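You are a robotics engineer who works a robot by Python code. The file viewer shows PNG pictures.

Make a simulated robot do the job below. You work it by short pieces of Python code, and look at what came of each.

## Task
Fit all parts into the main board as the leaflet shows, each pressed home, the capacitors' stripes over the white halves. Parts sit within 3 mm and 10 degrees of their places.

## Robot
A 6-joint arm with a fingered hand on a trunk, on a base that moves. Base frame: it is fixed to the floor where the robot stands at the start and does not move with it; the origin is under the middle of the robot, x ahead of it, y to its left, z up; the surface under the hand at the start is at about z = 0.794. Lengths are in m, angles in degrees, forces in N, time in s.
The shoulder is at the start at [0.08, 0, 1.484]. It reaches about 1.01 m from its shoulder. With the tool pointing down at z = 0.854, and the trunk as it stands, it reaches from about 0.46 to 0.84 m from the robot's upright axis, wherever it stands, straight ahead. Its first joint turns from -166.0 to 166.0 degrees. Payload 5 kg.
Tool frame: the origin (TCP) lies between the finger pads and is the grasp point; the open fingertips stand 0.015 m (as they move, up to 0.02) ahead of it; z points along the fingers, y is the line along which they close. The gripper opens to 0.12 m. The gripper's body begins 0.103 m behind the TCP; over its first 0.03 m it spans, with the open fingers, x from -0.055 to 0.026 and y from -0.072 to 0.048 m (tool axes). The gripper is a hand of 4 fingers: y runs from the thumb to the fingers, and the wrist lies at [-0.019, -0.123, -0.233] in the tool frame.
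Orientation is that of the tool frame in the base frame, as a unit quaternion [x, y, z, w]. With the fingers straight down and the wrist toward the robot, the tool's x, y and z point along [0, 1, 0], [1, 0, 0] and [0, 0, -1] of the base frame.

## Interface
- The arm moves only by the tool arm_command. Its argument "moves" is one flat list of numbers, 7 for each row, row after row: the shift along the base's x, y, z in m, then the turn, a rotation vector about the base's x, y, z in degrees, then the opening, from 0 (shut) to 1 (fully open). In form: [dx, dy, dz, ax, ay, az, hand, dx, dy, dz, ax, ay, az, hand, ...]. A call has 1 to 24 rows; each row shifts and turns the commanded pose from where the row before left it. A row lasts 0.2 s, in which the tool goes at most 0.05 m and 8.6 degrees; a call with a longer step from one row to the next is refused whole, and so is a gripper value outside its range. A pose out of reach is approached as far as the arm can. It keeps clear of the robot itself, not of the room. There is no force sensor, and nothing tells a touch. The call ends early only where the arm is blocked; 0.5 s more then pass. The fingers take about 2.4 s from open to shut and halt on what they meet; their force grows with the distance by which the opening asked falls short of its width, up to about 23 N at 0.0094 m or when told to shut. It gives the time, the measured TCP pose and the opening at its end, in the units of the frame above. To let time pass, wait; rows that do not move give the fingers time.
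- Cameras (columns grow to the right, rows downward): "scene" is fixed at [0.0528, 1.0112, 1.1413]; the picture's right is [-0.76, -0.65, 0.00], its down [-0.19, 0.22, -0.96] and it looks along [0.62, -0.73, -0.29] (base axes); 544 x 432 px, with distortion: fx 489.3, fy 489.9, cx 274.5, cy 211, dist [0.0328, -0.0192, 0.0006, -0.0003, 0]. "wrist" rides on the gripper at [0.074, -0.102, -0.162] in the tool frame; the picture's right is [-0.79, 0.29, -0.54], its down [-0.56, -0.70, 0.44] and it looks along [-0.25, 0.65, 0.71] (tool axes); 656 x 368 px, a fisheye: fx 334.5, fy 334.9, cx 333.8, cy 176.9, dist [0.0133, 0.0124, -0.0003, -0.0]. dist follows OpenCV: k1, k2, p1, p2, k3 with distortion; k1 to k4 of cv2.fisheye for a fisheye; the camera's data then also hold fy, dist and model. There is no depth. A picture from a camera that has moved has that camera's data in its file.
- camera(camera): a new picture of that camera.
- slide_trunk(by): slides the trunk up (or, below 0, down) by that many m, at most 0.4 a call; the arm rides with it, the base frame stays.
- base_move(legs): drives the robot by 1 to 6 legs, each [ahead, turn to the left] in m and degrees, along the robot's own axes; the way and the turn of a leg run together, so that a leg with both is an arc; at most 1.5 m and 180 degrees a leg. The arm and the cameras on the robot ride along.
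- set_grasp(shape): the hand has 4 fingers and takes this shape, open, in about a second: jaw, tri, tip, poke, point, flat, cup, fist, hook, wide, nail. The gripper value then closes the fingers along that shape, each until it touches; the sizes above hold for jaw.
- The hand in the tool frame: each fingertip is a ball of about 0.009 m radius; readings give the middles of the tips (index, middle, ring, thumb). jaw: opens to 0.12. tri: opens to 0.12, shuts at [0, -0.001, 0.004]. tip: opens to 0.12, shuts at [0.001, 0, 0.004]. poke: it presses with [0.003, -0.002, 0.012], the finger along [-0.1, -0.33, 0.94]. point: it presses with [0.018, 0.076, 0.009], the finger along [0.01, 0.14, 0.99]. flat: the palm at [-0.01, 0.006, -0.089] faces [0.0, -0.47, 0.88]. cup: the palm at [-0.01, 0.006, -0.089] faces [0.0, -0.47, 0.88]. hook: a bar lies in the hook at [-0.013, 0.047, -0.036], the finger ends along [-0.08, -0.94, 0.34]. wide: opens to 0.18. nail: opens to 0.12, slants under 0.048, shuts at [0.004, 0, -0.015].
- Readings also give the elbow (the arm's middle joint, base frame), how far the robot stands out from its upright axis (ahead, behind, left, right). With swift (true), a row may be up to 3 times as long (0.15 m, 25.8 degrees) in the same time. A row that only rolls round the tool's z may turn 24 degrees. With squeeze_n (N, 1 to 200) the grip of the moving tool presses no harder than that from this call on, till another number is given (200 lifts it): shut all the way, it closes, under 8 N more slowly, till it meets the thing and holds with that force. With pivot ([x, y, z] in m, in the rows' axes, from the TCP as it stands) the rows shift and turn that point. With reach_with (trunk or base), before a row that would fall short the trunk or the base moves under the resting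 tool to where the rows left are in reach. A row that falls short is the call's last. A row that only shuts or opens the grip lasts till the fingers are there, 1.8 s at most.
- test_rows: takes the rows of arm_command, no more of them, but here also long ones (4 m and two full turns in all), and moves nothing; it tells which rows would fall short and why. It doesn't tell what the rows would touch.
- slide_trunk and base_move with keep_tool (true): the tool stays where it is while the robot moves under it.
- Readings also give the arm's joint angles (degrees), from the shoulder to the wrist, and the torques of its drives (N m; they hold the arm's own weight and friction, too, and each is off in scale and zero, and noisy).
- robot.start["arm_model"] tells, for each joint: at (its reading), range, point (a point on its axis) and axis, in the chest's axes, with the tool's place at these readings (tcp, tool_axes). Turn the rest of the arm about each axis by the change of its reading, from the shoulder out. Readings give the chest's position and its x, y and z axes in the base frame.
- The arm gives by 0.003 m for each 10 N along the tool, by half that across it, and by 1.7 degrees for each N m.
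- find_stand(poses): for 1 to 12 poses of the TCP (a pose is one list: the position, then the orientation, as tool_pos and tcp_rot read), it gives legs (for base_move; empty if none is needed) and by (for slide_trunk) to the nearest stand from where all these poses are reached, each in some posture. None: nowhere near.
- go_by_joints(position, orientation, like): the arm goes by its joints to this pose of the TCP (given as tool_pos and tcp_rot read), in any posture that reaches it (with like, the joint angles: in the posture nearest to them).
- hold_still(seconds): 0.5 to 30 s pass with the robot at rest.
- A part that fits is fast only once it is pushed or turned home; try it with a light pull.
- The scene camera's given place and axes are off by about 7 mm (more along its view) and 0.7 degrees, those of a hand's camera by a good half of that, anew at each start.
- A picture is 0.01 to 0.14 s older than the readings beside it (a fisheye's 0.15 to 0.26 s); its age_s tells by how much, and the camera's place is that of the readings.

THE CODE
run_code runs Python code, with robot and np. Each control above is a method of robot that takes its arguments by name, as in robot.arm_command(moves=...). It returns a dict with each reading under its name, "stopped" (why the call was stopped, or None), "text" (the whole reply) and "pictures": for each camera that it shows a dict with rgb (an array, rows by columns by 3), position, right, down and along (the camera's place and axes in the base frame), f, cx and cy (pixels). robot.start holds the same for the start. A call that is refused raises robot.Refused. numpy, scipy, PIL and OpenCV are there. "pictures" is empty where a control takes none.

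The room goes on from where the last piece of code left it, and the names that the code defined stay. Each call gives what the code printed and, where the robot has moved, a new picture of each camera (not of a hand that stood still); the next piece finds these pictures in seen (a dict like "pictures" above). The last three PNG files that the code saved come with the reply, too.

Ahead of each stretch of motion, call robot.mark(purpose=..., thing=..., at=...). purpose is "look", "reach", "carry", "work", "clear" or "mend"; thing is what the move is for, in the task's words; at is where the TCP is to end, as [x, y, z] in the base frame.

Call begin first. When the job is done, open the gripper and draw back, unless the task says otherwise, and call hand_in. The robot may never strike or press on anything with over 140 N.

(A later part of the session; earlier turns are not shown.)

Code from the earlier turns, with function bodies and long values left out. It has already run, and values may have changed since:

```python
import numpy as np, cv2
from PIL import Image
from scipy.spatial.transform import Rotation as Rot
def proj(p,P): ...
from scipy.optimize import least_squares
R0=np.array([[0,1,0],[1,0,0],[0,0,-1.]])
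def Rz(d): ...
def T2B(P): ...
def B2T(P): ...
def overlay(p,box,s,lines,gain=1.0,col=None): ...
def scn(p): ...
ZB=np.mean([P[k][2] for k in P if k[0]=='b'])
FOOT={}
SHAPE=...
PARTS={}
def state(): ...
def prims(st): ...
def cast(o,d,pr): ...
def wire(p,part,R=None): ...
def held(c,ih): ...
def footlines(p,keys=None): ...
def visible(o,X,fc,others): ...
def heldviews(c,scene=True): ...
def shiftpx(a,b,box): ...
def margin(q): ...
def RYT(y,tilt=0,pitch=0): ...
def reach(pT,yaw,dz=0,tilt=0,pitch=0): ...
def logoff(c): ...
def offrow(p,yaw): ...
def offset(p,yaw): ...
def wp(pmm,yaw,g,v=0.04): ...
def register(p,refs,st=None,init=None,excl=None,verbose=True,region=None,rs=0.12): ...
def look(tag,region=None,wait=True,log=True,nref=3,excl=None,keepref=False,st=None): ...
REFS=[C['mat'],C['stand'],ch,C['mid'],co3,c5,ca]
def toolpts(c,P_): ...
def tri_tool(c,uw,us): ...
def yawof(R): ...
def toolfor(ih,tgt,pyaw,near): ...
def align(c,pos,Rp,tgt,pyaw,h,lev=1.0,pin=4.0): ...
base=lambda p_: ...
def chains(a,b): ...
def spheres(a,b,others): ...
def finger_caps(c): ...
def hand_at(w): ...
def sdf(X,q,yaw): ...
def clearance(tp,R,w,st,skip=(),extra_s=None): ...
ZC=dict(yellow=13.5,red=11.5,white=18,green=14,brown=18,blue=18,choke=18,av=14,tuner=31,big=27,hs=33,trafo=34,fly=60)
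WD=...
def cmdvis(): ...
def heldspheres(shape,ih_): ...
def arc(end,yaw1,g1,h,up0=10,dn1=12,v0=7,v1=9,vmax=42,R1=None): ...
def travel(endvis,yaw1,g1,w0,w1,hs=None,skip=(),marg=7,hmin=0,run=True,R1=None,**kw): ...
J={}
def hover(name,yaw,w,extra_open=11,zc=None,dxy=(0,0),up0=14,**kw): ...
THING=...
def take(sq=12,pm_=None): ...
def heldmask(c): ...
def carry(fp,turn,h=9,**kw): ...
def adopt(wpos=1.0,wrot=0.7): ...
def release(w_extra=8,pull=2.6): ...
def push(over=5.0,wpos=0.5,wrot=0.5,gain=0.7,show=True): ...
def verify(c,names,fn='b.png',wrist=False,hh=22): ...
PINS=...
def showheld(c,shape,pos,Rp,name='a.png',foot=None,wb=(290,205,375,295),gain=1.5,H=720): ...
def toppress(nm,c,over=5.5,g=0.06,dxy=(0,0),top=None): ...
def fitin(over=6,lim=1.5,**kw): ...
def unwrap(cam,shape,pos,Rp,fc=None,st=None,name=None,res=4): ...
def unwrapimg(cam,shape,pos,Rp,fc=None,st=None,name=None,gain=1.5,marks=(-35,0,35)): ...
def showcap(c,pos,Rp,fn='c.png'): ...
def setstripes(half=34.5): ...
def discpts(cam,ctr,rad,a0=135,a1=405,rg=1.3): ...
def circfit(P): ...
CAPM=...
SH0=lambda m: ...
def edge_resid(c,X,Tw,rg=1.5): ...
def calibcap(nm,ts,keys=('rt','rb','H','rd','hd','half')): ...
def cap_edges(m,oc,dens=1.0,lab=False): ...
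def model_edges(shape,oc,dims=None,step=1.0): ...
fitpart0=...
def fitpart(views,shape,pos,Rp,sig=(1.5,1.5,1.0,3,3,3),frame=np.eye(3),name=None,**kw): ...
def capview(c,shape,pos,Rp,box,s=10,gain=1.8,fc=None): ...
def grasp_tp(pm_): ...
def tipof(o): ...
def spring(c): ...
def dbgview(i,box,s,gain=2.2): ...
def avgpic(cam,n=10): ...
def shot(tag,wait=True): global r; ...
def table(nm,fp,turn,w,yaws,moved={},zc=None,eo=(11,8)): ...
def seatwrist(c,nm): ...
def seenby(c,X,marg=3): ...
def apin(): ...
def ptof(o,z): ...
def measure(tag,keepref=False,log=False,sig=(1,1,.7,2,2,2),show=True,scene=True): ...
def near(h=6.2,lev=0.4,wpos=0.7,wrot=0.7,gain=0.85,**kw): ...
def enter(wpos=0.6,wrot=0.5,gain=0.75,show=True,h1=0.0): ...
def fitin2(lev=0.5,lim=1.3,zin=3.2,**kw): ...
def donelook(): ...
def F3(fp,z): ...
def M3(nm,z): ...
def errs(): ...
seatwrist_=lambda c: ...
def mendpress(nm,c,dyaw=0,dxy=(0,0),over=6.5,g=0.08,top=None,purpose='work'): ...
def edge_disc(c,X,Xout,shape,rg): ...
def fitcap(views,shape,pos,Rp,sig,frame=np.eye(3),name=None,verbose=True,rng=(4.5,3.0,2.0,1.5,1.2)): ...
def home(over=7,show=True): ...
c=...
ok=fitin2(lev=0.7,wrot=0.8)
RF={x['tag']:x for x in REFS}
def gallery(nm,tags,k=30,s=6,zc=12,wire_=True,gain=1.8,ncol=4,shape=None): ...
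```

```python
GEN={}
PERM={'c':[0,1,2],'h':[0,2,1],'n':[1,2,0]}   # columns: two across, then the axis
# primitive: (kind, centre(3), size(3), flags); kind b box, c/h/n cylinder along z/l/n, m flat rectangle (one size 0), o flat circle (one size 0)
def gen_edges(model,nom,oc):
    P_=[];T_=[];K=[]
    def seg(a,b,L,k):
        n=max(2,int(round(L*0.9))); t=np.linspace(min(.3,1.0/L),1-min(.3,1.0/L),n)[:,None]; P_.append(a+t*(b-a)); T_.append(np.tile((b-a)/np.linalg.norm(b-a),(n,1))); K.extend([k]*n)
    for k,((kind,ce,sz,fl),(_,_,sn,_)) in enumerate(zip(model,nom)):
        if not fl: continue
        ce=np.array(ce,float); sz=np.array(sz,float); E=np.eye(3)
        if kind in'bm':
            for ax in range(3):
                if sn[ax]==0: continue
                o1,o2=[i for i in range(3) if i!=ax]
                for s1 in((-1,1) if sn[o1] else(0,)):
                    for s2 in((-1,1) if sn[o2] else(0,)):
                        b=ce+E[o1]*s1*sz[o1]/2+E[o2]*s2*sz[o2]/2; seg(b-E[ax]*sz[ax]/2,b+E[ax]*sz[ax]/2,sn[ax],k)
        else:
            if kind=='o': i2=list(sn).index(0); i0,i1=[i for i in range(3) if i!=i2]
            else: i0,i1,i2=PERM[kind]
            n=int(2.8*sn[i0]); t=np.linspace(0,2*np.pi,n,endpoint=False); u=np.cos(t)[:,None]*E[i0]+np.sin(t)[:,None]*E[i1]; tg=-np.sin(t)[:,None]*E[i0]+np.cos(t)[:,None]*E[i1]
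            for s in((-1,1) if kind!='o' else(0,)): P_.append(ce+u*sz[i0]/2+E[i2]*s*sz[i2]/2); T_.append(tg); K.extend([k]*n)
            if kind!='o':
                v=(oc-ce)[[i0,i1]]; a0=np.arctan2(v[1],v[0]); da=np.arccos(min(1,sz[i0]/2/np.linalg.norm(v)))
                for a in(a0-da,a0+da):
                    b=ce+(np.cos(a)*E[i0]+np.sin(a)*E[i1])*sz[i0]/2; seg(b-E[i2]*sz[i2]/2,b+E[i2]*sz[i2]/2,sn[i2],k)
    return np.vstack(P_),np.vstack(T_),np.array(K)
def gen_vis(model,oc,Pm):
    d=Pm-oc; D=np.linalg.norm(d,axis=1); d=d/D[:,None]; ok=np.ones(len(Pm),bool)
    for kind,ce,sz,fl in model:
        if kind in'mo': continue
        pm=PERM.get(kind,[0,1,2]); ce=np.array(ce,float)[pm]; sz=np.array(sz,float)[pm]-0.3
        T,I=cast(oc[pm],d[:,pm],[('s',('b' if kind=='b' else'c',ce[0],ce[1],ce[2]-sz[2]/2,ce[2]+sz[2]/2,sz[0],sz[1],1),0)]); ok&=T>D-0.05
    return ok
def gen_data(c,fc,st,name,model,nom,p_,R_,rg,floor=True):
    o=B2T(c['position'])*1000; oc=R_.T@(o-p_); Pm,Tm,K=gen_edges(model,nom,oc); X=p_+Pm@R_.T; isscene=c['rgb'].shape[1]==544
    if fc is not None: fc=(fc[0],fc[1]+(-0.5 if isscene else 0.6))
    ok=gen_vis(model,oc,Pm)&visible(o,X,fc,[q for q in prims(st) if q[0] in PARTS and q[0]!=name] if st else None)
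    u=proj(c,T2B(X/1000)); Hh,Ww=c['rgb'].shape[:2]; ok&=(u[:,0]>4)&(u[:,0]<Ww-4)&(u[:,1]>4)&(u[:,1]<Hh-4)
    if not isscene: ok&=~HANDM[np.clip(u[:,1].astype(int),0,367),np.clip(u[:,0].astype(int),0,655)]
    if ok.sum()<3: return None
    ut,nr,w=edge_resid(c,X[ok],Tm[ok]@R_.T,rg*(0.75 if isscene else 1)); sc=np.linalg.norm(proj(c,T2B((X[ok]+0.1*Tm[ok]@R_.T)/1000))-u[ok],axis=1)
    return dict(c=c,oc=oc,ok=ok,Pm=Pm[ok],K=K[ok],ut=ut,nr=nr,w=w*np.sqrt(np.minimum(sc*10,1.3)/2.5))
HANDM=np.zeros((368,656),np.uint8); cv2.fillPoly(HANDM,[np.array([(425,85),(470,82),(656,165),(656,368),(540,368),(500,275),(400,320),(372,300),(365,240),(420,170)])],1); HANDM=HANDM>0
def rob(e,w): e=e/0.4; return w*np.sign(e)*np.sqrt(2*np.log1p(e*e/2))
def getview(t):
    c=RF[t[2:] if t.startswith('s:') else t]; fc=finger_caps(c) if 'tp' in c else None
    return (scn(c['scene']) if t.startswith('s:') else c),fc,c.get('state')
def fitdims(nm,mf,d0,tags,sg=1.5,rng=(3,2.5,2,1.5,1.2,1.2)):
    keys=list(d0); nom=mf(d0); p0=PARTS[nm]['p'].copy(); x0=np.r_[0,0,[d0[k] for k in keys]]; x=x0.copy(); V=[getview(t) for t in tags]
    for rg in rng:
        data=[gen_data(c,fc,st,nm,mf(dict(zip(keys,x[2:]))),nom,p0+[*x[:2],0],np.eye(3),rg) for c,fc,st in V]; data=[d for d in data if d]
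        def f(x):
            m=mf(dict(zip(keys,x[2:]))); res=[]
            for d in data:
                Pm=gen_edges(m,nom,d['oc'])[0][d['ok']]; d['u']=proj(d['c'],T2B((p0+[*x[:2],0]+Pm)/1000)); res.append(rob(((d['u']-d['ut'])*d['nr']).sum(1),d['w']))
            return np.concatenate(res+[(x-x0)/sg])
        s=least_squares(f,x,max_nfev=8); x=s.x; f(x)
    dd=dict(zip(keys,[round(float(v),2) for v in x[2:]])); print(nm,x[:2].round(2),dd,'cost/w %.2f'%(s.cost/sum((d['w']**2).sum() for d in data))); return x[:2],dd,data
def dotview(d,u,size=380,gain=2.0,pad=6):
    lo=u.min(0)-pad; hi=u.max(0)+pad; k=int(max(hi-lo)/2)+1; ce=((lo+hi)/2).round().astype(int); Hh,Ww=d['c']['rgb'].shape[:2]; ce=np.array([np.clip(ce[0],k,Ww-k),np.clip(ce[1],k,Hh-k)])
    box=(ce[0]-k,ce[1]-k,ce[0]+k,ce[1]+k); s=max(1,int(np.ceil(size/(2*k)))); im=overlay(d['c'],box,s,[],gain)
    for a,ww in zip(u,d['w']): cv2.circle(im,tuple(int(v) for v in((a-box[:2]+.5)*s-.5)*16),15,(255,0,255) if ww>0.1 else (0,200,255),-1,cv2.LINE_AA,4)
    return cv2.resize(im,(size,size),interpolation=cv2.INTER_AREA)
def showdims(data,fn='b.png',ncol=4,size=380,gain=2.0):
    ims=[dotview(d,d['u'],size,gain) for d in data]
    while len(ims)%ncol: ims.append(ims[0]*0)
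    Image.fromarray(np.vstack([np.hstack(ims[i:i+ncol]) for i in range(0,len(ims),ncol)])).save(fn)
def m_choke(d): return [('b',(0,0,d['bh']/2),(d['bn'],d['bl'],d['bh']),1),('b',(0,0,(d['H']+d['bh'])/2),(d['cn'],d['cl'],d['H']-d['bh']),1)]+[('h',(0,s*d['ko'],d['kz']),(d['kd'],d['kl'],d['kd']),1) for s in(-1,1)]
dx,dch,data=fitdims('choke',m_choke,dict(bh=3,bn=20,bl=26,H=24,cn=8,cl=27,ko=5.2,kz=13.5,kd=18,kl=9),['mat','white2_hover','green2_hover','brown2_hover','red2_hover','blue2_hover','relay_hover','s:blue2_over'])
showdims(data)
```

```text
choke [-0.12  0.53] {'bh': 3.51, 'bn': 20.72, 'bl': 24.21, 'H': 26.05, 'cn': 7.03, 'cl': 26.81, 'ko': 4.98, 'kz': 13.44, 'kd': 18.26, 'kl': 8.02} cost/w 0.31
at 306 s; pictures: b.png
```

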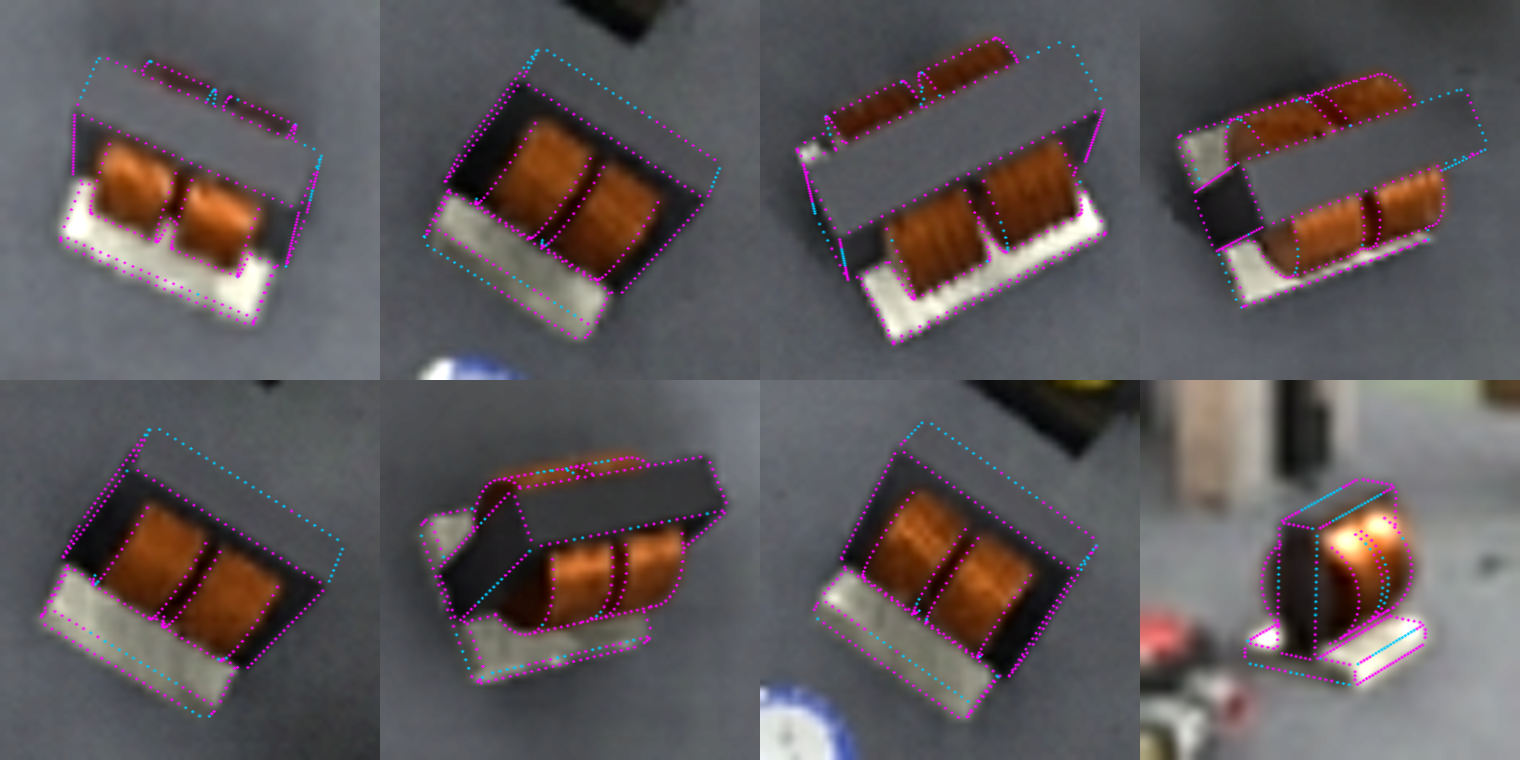

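```python
PARTS['choke']['p']=PARTS['choke']['p']+[*dx,0]
dch.update(bh=3.3,bn=20.4,bl=24.1,cn=7.0,cl=26.9,H=26.0); GEN['choke']=m_choke(dch)
SHAPE['choke']=[('b',0,0,0,3.3,20.4,24.1,1),('b',0,0,3.3,26,7,26.9,1),('b',0,0,9.5,17.5,18,18,0),('b',0,0,6,21,13,18,0)]
ZC['choke']=14.7
st=state(); tg=np.array([*FOOT['choke'][:2],ZB*1000])
for pitch in(0,6,12):
    Rp_=Rot.from_rotvec([0,np.radians(pitch),0]).as_matrix()@R0
    print(pitch,[ (w,clearance(PARTS['choke']['p']+[0,0,14.7]-Rp_@[1.2,-0.8,4.5],Rp_,w,st,('choke',)),clearance(tg+[0,0,14]-Rp_@[1.2,-0.8,4.5],Rp_,w,st,('choke',))) for w in(15,21,26)])
Image.fromarray(gallery('av',['mat','white2_hover','green1_hover','brown2_hover','brown1_hover','red2_hover','blue2_hover','s:blue2_over'],k=48,s=4,zc=9,wire_=False,gain=2.2)).save('b.png')
```

```text
0 [(15, (2.7, 'trafo'), (4.0, 'yellow')), (21, (0.1, 'trafo'), (1.4, 'yellow')), (26, (-2.3, 'trafo'), (-0.7, 'yellow'))]
6 [(15, (-0.8, 'trafo'), (6.2, 'yellow')), (21, (-3.8, 'trafo'), (3.6, 'yellow')), (26, (-6.1, 'trafo'), (1.4, 'yellow'))]
12 [(15, (-5.1, 'trafo'), (8.0, 'yellow')), (21, (-7.7, 'trafo'), (5.5, 'yellow')), (26, (-8.6, 'trafo'), (3.3, 'yellow'))]
at 306 s; pictures: b.png
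```

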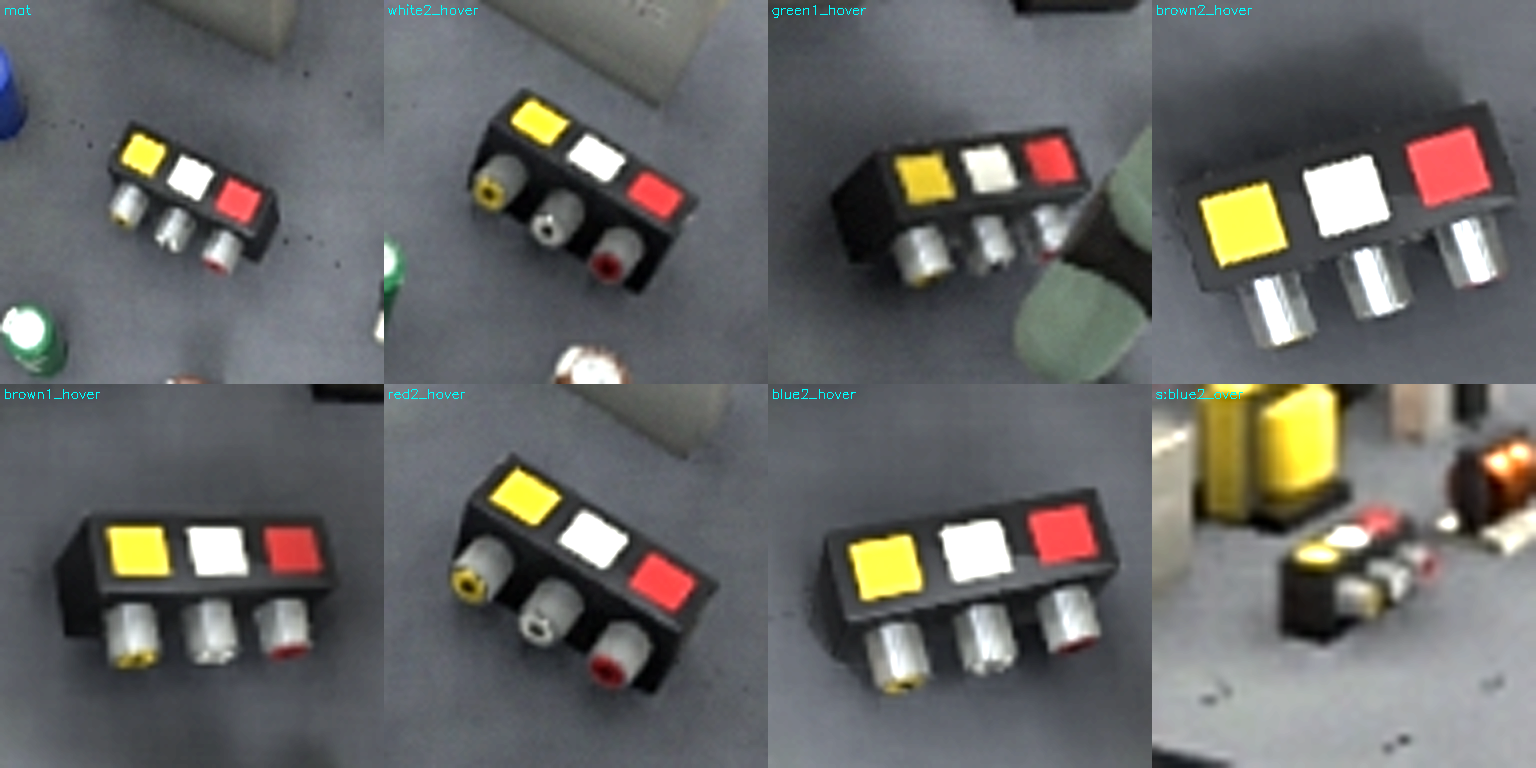

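```python
def m_av(d): return [('b',(0,0,d['H']/2),(d['bn'],d['bl'],d['H']),1)]+[('m',(d['mo'],s*d['mp'],d['H']+0.1),(d['mn'],d['ml'],0),1) for s in(-1,0,1)]+[('n',(-d['bn']/2-d['jl']/2,s*d['mp'],d['jz']),(d['jl'],d['jd'],d['jd']),1) for s in(-1,0,1)]
dxa,dav,data=fitdims('av',m_av,dict(H=20,bn=14,bl=44,mo=0,mp=14,mn=9,ml=10,jl=9,jz=10.5,jd=8.4),['mat','white2_hover','green1_hover','brown2_hover','brown1_hover','red2_hover','blue2_hover','s:blue2_over'])
showdims(data,'a.png')
Image.fromarray(gallery('trafo',['mat','white2_hover','green1_hover','brown2_hover','brown1_hover','green2_hover','blue1_hover','s:blue2_over'],k=48,s=4,zc=20,wire_=False,gain=2.2)).save('b.png')
Image.fromarray(np.vstack([gallery('hs1',['mat','green1_hover','brown1_hover','s:blue2_over'],k=48,s=4,zc=20,wire_=False,gain=2.0),gallery('hs2',['mat','green2_hover','brown2_hover','white1_hover'],k=48,s=4,zc=20,wire_=False,gain=2.0)])).save('c.png')
```

```text
av [-0.12 -0.26] {'H': 19.49, 'bn': 13.6, 'bl': 43.43, 'mo': 0.29, 'mp': 13.98, 'mn': 8.47, 'ml': 9.43, 'jl': 8.23, 'jz': 10.78, 'jd': 8.48} cost/w 0.26
at 306 s; pictures: a.png, b.png, c.png
```

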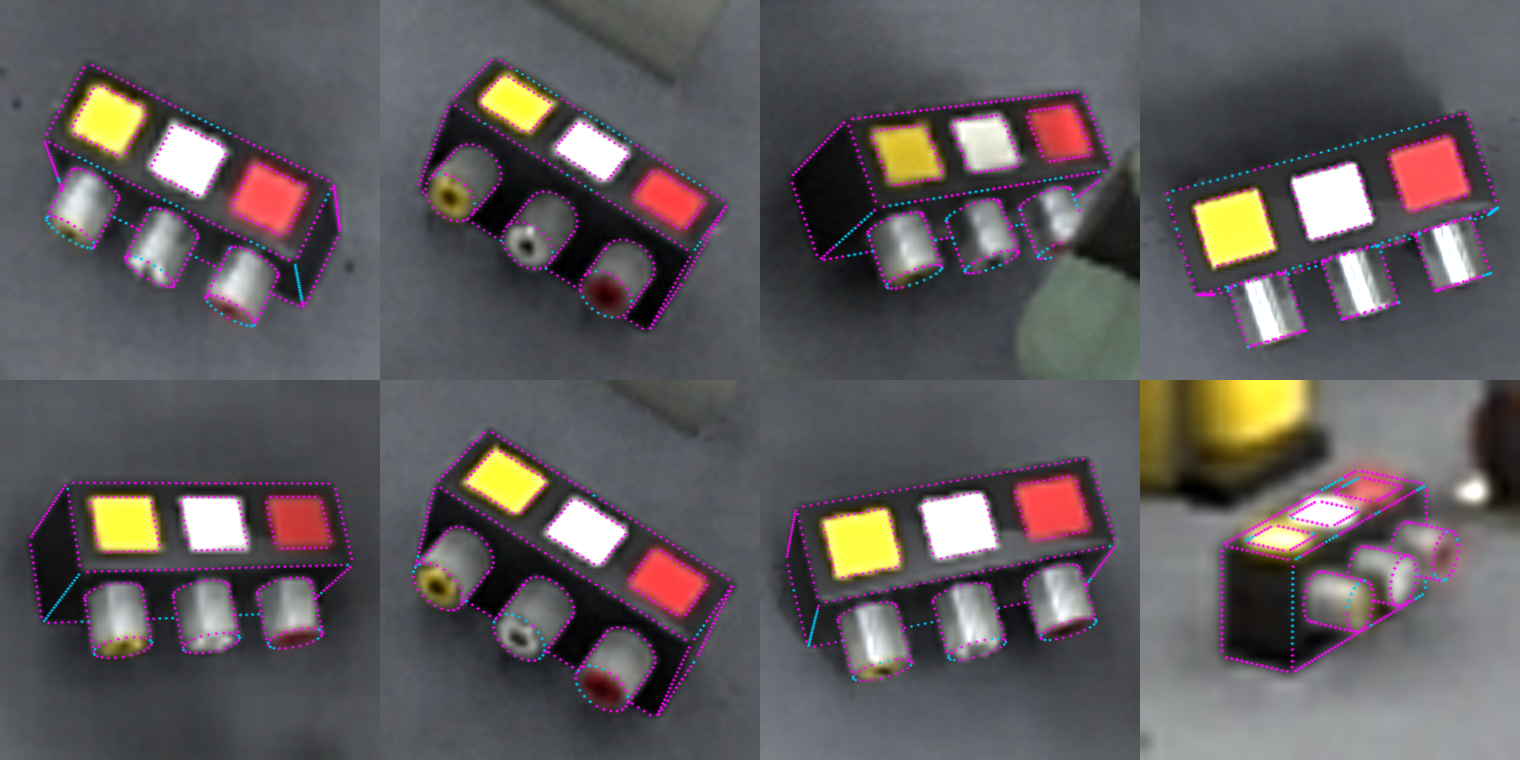

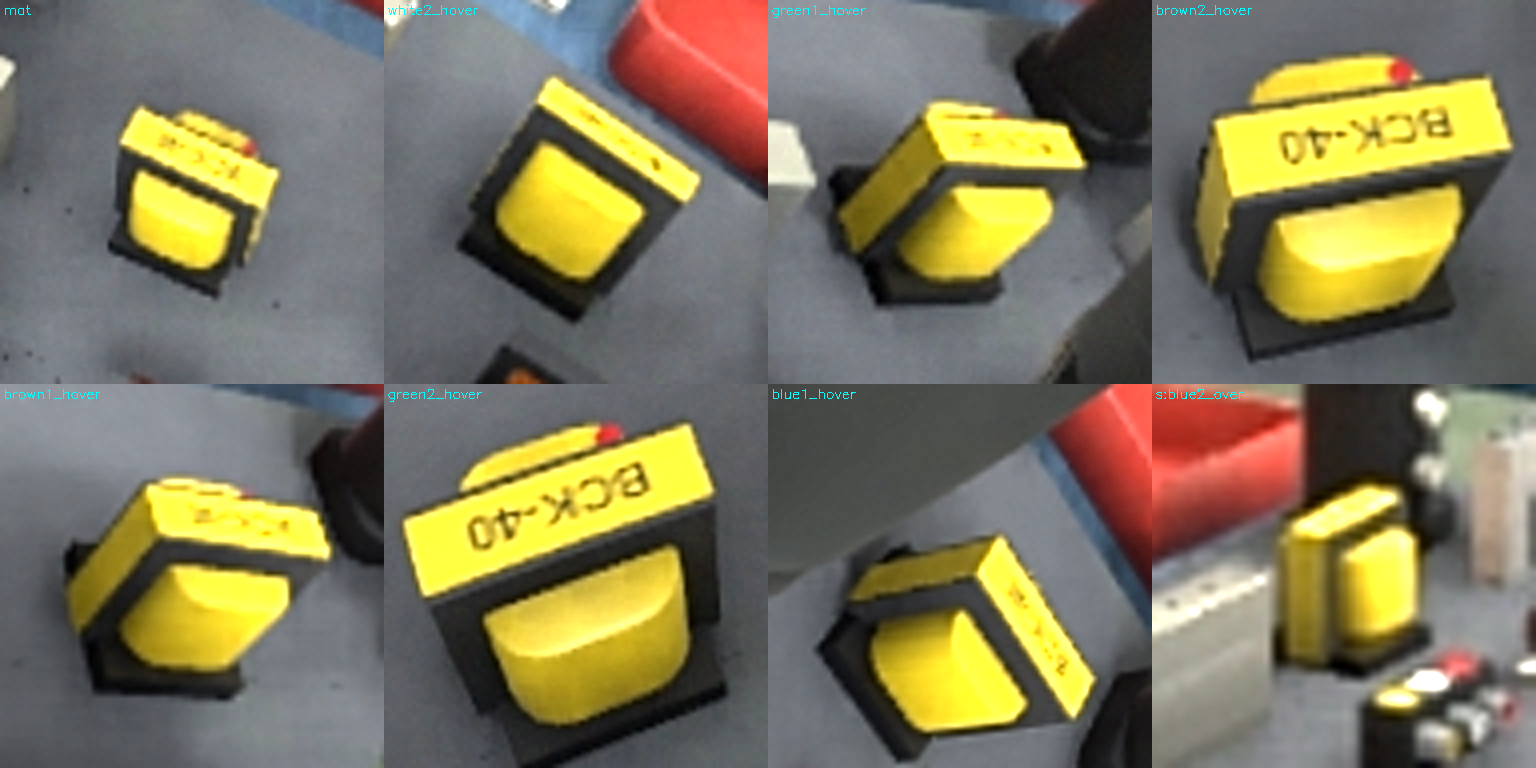

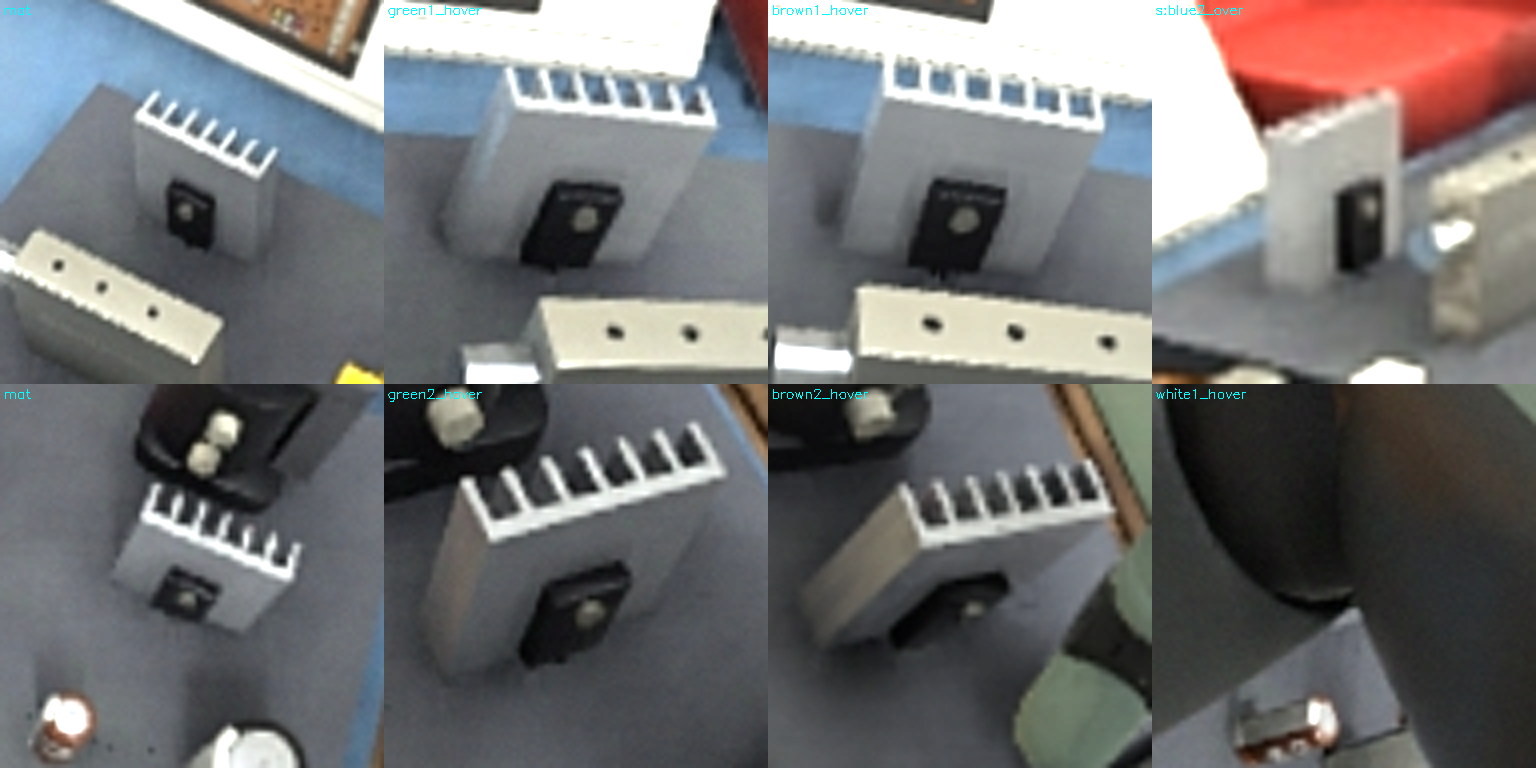

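```python
PARTS['av']['p']=PARTS['av']['p']+[*dxa,0]; GEN['av']=m_av(dav)
SHAPE['av']=[('b',0,0,0,19.7,13.8,43.7,1),('b',-11,0,6.5,15,8.5,36.5,0)]
def m_trafo(d):
    r_=d['wr']; zc=(d['w1']+d['w0'])/2; h=d['w1']-d['w0']
    return [('b',(0,0,d['bh']/2),(d['bn'],d['bl'],d['bh']),1),('b',(0,0,(d['H']+d['bh'])/2),(d['cn'],d['cl'],d['H']-d['bh']),1),
      ('b',(0,0,zc),(d['wn'],d['wl']-2*r_,h+0.35),0),('b',(0,0,zc),(d['wn']-2*r_,d['wl'],h+0.35),0)]+[('c',(a*(d['wn']/2-r_),b*(d['wl']/2-r_),zc),(2*r_,2*r_,h),1) for a in(-1,1) for b in(-1,1)]
dxt,dtr,data=fitdims('trafo',m_trafo,dict(bh=3.5,bn=34,bl=31,H=42,cn=12,cl=40,wn=28,wl=28,wr=8,w0=9,w1=35),['mat','white2_hover','green1_hover','brown2_hover','brown1_hover','green2_hover','blue1_hover','s:blue2_over'],sg=2.5,rng=(5,4,3,2.5,2,1.5,1.2))
showdims(data,'a.png')
def m_hs(d):
    return [('b',(d['n0']+d['pt']/2,0,d['H']/2),(d['pt'],d['L'],d['H']),1)]+[('b',(d['n0']+d['D']/2,k*(d['L']-d['ft'])/6,d['H']/2),(d['D'],d['ft'],d['H']),1) for k in range(-3,4)]+[('b',(d['n0']-d['tn']/2,0,(d['t0']+d['t1'])/2),(d['tn'],d['tl'],d['t1']-d['t0']),1)]
d0=dict(n0=-0.3,pt=2.5,L=42,H=41,D=10,ft=1.3,tn=4.8,tl=15.5,t0=3,t1=23)
dx1,dh1,data1=fitdims('hs1',m_hs,d0,['mat','green1_hover','brown1_hover','s:blue2_over','blue2_hover'],sg=np.r_[2,2,0.02,[1.5]*9])
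dx2,dh2,data2=fitdims('hs2',m_hs,d0,['mat','green2_hover','brown2_hover'],sg=np.r_[2,2,0.02,[1.5]*9])
showdims(data1+data2,'b.png')
Image.fromarray(np.vstack([gallery('fly',['mat','green2_hover','brown2_hover','s:blue2_over'],k=64,s=3,zc=35,wire_=False,gain=3.0),gallery('fly',['green1_hover','brown1_hover','blue2_hover','white2_hover'],k=64,s=3,zc=35,wire_=False,gain=3.0)])).save('c.png')
```

```text
trafo [0.23 0.24] {'bh': 0.18, 'bn': 33.69, 'bl': 34.24, 'H': 38.92, 'cn': 11.37, 'cl': 40.3, 'wn': 31.76, 'wl': 28.11, 'wr': 8.35, 'w0': 9.94, 'w1': 31.23} cost/w 0.33
hs1 [-0.14 -0.55] {'n0': -0.3, 'pt': 3.22, 'L': 42.06, 'H': 41.41, 'D': 11.47, 'ft': -0.03, 'tn': 4.48, 'tl': 14.5, 't0': 2.55, 't1': 22.97} cost/w 0.31
hs2 [-0.65  0.32] {'n0': -0.3, 'pt': 3.4, 'L': 42.13, 'H': 41.23, 'D': 11.13, 'ft': 2.01, 'tn': 4.28, 'tl': 14.37, 't0': 2.42, 't1': 22.79} cost/w 0.33
at 306 s; pictures: a.png, b.png, c.png
```

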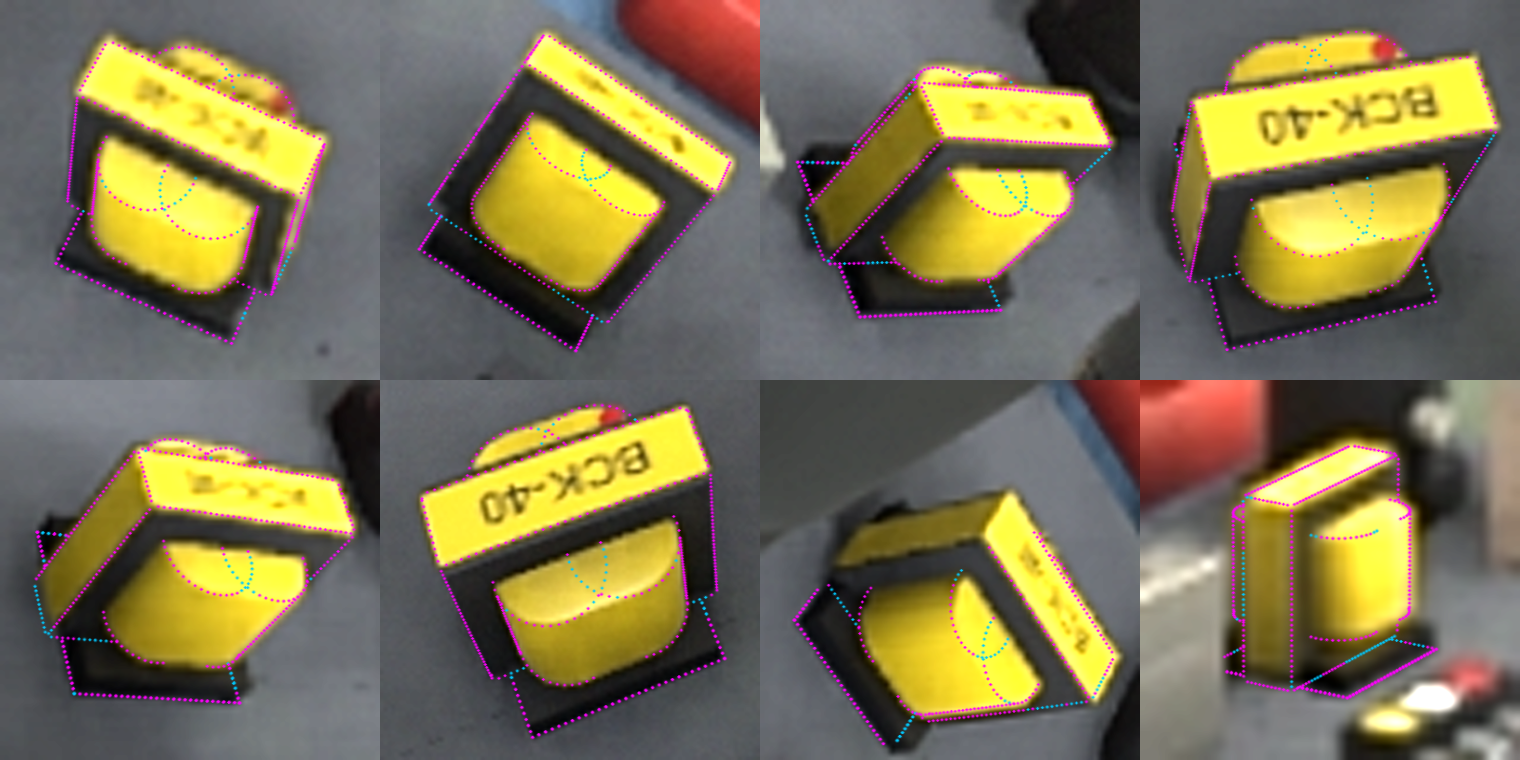

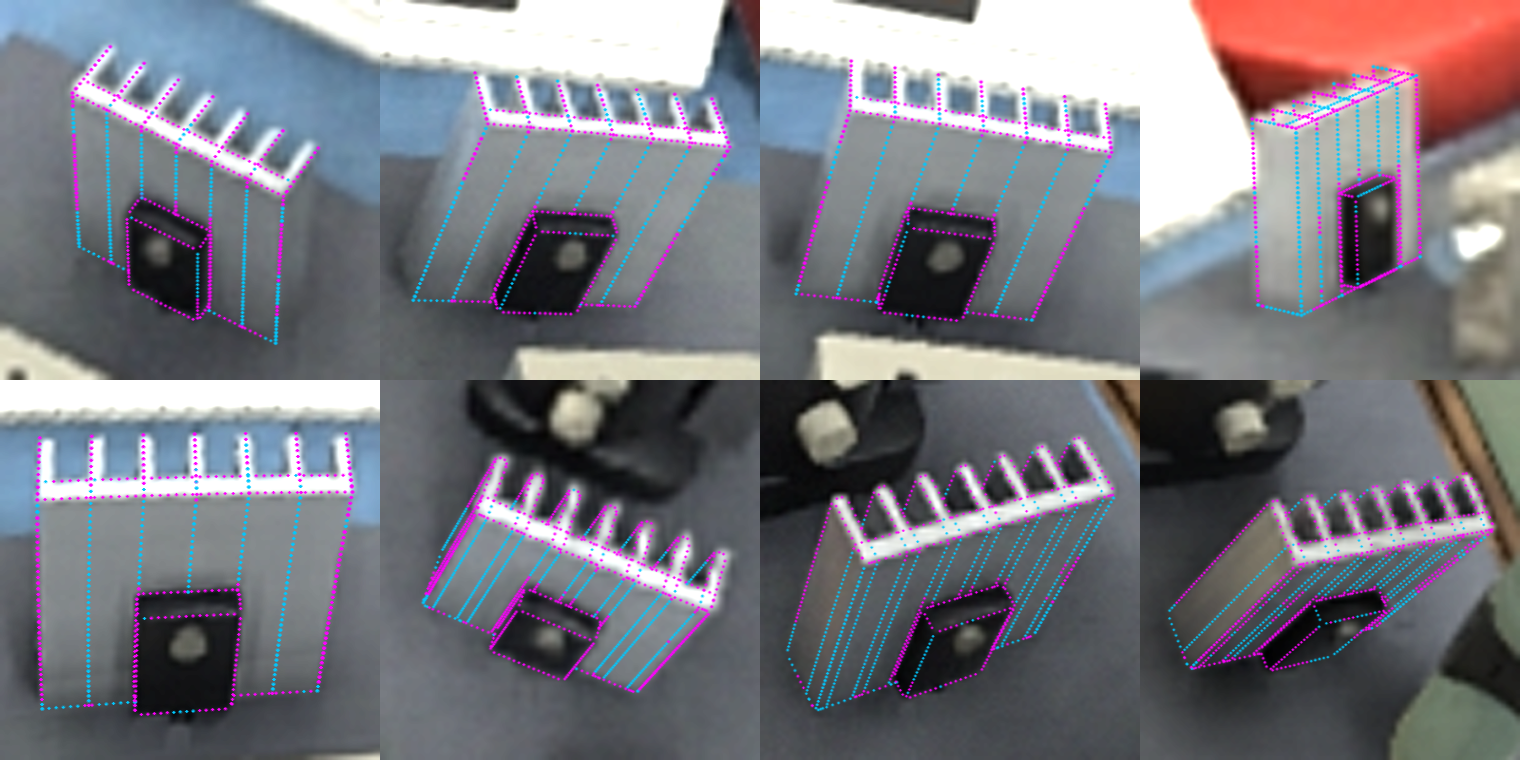

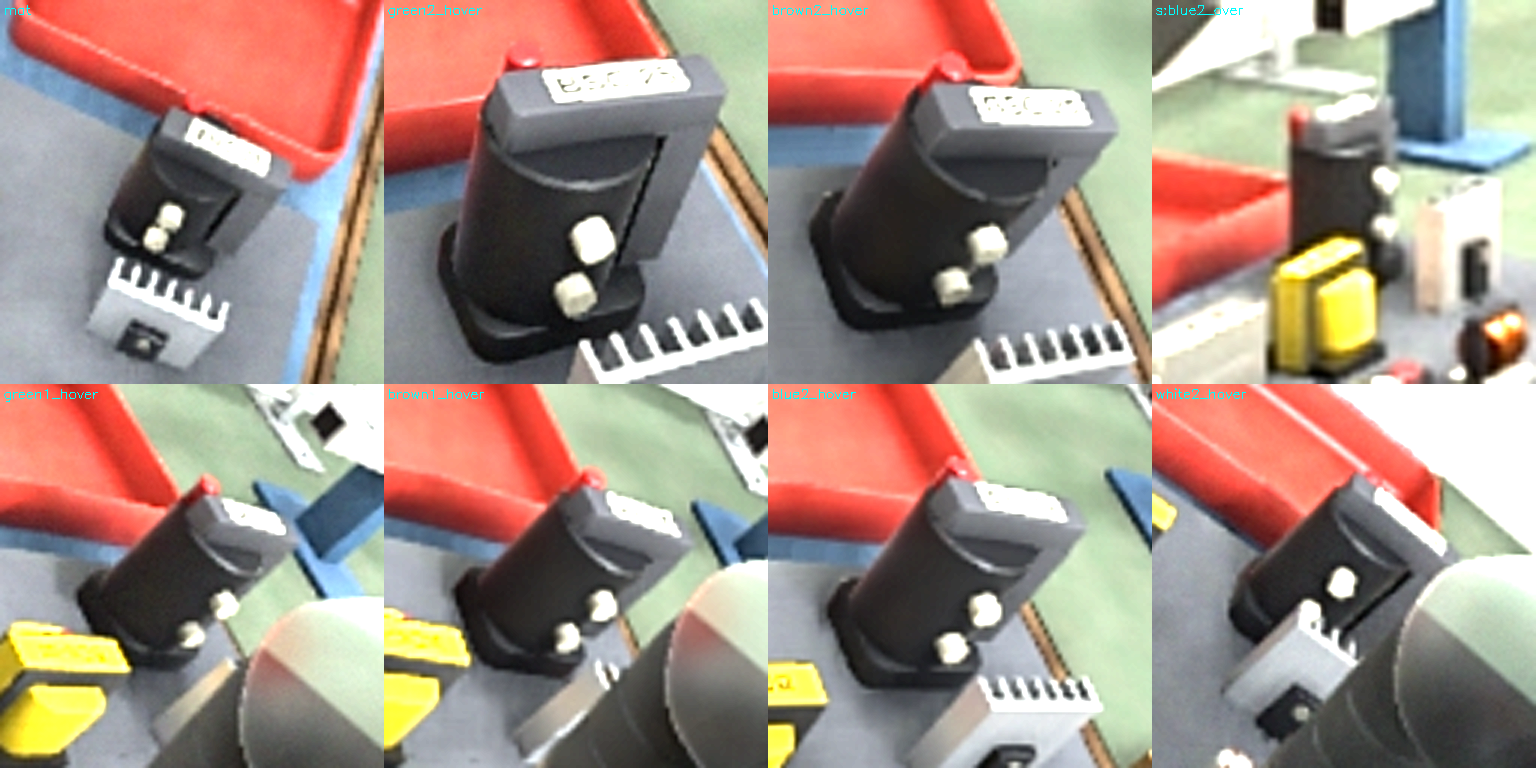

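```python
PARTS['trafo']['p']=PARTS['trafo']['p']+[*dxt,0]
SHAPE['trafo']=[('b',0,0,0,39.2,11.6,40.3,1),('b',0,0,0,3.5,34,34,0),('b',0,0,9,31.5,31.8,13,0),('b',0,0,9,31.5,27,24,0),('b',0,0,9,31.5,20,28,0)]
ims=[]
for c in (RF['blue1_over'],RF['blue1_hover'],RF['green2_over']):
    s_=scn(c['scene']); fc=finger_caps(c); v=proj(s_,T2B((c['tp']+[0,0,20])/1000))[0].round().astype(int); box=(v[0]-36,v[1]-36,v[0]+36,v[1]+36); im=overlay(s_,box,7,[],1.6); m=np.zeros(im.shape[:2],np.uint8)
    u=proj(s_,T2B(fc[0]/1000)); o=B2T(s_['position'])*1000
    for a,X,rr in zip(u,fc[0],fc[1]-0.3):
        px=np.linalg.norm(proj(s_,T2B((X+B2T(s_['right'])*rr)/1000))[0]-a); cv2.circle(m,tuple(int(q) for q in((a-box[:2]+.5)*7-.5)),int(px*7),1,-1)
    cv2.drawContours(im,cv2.findContours(m,cv2.RETR_LIST,cv2.CHAIN_APPROX_NONE)[0],-1,(255,0,255),1); ims.append(im)
Image.fromarray(np.hstack(ims)).save('b.png')
st=state()
for pitch in(-5,0,6):
    Rp_=Rot.from_rotvec([0,np.radians(pitch),0]).as_matrix()@R0
    print(pitch,[ (w,clearance(PARTS['choke']['p']+[0,0,14.7]-Rp_@[1.2,-0.8,4.5],Rp_,w,st,('choke',)),clearance(tg+[0,0,14]-Rp_@[1.2,-0.8,4.5],Rp_,w,st,('choke',))) for w in(15,21,26)])
```

```text
-5 [(15, (8.5, 'trafo'), (2.0, 'yellow')), (21, (6.0, 'trafo'), (-0.6, 'yellow')), (26, (4.1, 'trafo'), (-2.6, 'yellow'))]
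0 [(15, (5.8, 'trafo'), (4.0, 'yellow')), (21, (3.6, 'trafo'), (1.4, 'yellow')), (26, (1.6, 'trafo'), (-0.7, 'yellow'))]
6 [(15, (2.5, 'trafo'), (6.2, 'yellow')), (21, (0.1, 'trafo'), (3.6, 'yellow')), (26, (-2.1, 'trafo'), (1.4, 'yellow'))]
at 306 s; pictures: b.png
```

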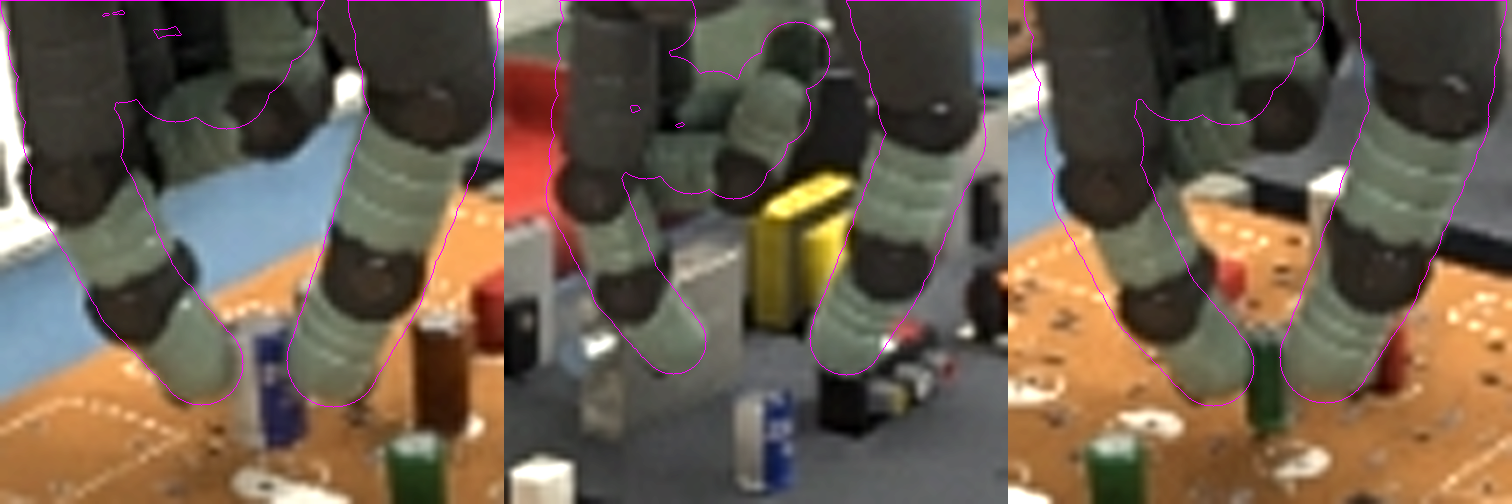

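```python
def fitgen(views,shape,pos,Rp,sig,frame=np.eye(3),name=None,verbose=True,rng=(3,2.5,2,1.5,1.2)):
    model=GEN[shape]; mid=np.array([0,0,ZC[shape]*0.8]); x=np.zeros(6)
    def pose(x):
        R=Rot.from_rotvec(np.radians(frame@x[3:])).as_matrix()@Rp; return pos+Rp@mid+frame@x[:3]-R@mid,R
    for rg in rng:
        p_,R_=pose(x); data=[gen_data(c,fc,st,name,model,model,p_,R_,rg) for c,fc,st in views]; data=[d for d in data if d]
        def f(x):
            p_,R_=pose(x); res=[]
            for d in data: d['u']=proj(d['c'],T2B((p_+d['Pm']@R_.T)/1000)); res.append(rob(((d['u']-d['ut'])*d['nr']).sum(1),d['w']))
            return np.concatenate(res+[x/np.array(sig)])
        s=least_squares(f,x); x=s.x; f(x)
    cov=np.linalg.inv(s.jac.T@s.jac); J['data']=data; cw=s.cost/sum((d['w']**2).sum() for d in data)
    if verbose: print('fit',x.round(2),'+-',np.sqrt(np.diag(cov)).round(2),'n',[int((d['w']>0.1).sum()) for d in data],'cost/w %.2f'%cw)
    return pose(x)+(cw,)
def fitpart(views,shape,pos,Rp,sig=(1.5,1.5,1.0,3,3,3),frame=np.eye(3),name=None,**kw):
    if shape in CAPM: return fitcap(views,shape,pos,Rp,sig,frame,name,verbose=kw.get('verbose',True))
    if shape in GEN: return fitgen(views,shape,pos,Rp,sig,frame,name,**kw)
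    return fitpart0(views,shape,pos,Rp,sig=sig,frame=frame,name=name,**kw)
def showgen(fn='a.png',foot=False,size=700,gain=1.9):
    ims=[]
    for d in J['data']:
        u=d['u']; L=[]
        if foot:
            L=footlines(d['c'],[J['fp']]); 
            for a,b in PINS[J['shape']]: L.append(proj(d['c'],T2B((J['tgt']+Rz(J['turn'])@[a,b,0]+np.array([[1,1,0],[1,-1,0],[-1,-1,0],[-1,1,0],[1,1,0]]))/1000)))
        al=np.vstack([u]+L); lo=al.min(0)-7; hi=al.max(0)+7; k=int(max(hi-lo)/2)+1; ce=((lo+hi)/2).round().astype(int); Hh,Ww=d['c']['rgb'].shape[:2]; ce=np.array([np.clip(ce[0],k,Ww-k),np.clip(ce[1],k,Hh-k)])
        box=(ce[0]-k,ce[1]-k,ce[0]+k,ce[1]+k); s=int(np.ceil(size/(2*k))); im=overlay(d['c'],box,s,L,gain,[(0,255,0)]*len(L))
        for a,ww in zip(u,d['w']): cv2.circle(im,tuple(int(v) for v in((a-box[:2]+.5)*s-.5)*16),18,(255,0,255) if ww>0.1 else (0,200,255),-1,cv2.LINE_AA,4)
        ims.append(cv2.resize(im,(size,size),interpolation=cv2.INTER_AREA))
    Image.fromarray(np.hstack(ims)).save(fn)
if 'showheld0' not in globals(): showheld0=showheld
def showheld(c,shape,pos,Rp,name='a.png',foot=None,**kw):
    if shape in GEN: return showgen(name,foot=bool(foot))
    return showheld0(c,shape,pos,Rp,name=name,foot=foot,**kw)
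print(THING,WD)
c=hover('choke',-4,18.2,extra_open=6,dxy=(-0.6,0))
showgen(); print(c['tips'][0],c['tips'][3],errs())
verify(c,['blue2'])
```

```text
{'yellow': 'yellow capacitor', 'red': 'red capacitor', 'white': 'white resistor', 'green': 'green capacitor', 'brown': 'brown capacitor', 'blue': 'blue capacitor', 'big': 'large capacitor', 'choke': 'choke', 'av': 'jack block', 'tuner': 'tuner', 'hs': 'heat sink', 'trafo': 'transformer', 'fly': 'flyback transformer'} {'yellow': (11, 26), 'red': (9, 22), 'white': (10, 13), 'green': (12.5, 12.5), 'brown': (13, 13), 'blue': (16, 16), 'choke': (20, 27), 'av': (14, 44), 'tuner': (14, 60), 'big': (25, 25), 'hs': (10, 42), 'trafo': (12, 40), 'fly': (14, 44)}
h 854 rows 15 ends [3.4, 11.9]
ik ok True lo [ -9.   7.   0.  86.  16. -71. -37.] hi [ 31.  12.   0.  97.  21. -66. -27.]
t 308.9 T [0.6806 0.1432 0.8396] err mm [2.9 1.3 0.4] deg [-0.02 -0.16  0.26] w 0.0251 tau [0.5, 17.09, -2.61, 12.45, 0.77, 1.31, 0.11]
choke_hover ncc 0.95 n 38641 last 0.03 tool [681.61 142.38 838.2 ] vis-cmd [ 3.88  0.48 -1.05] deg [ 0.16 -0.17  0.3 ]
fit [-0.2  -0.06  0.06 -0.02  0.1   0.16] +- [0.12 0.12 0.21 0.19 0.18 0.37] n [166, 249] cost/w 0.39
part [680.22 143.58 793.56] map [680.44 143.64 793.5 ]
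[0.0011, 0.0215, 0.0055] [0.0004, -0.0233, 0.0029] (array([3. , 1.4, 0.5]), array([ 0.05, -0.25,  0.34]), [30.3, 12.0, 0.0, 87.6, 16.4, -66.1, -27.3], [0.6499, 0.2481, 0.8397])
seat blue2 [-0.05 -0.1   0.85] [-0.1  0.  -0.5] 0.08
at 309 s; pictures: scene, wrist, a.png, b.png
```

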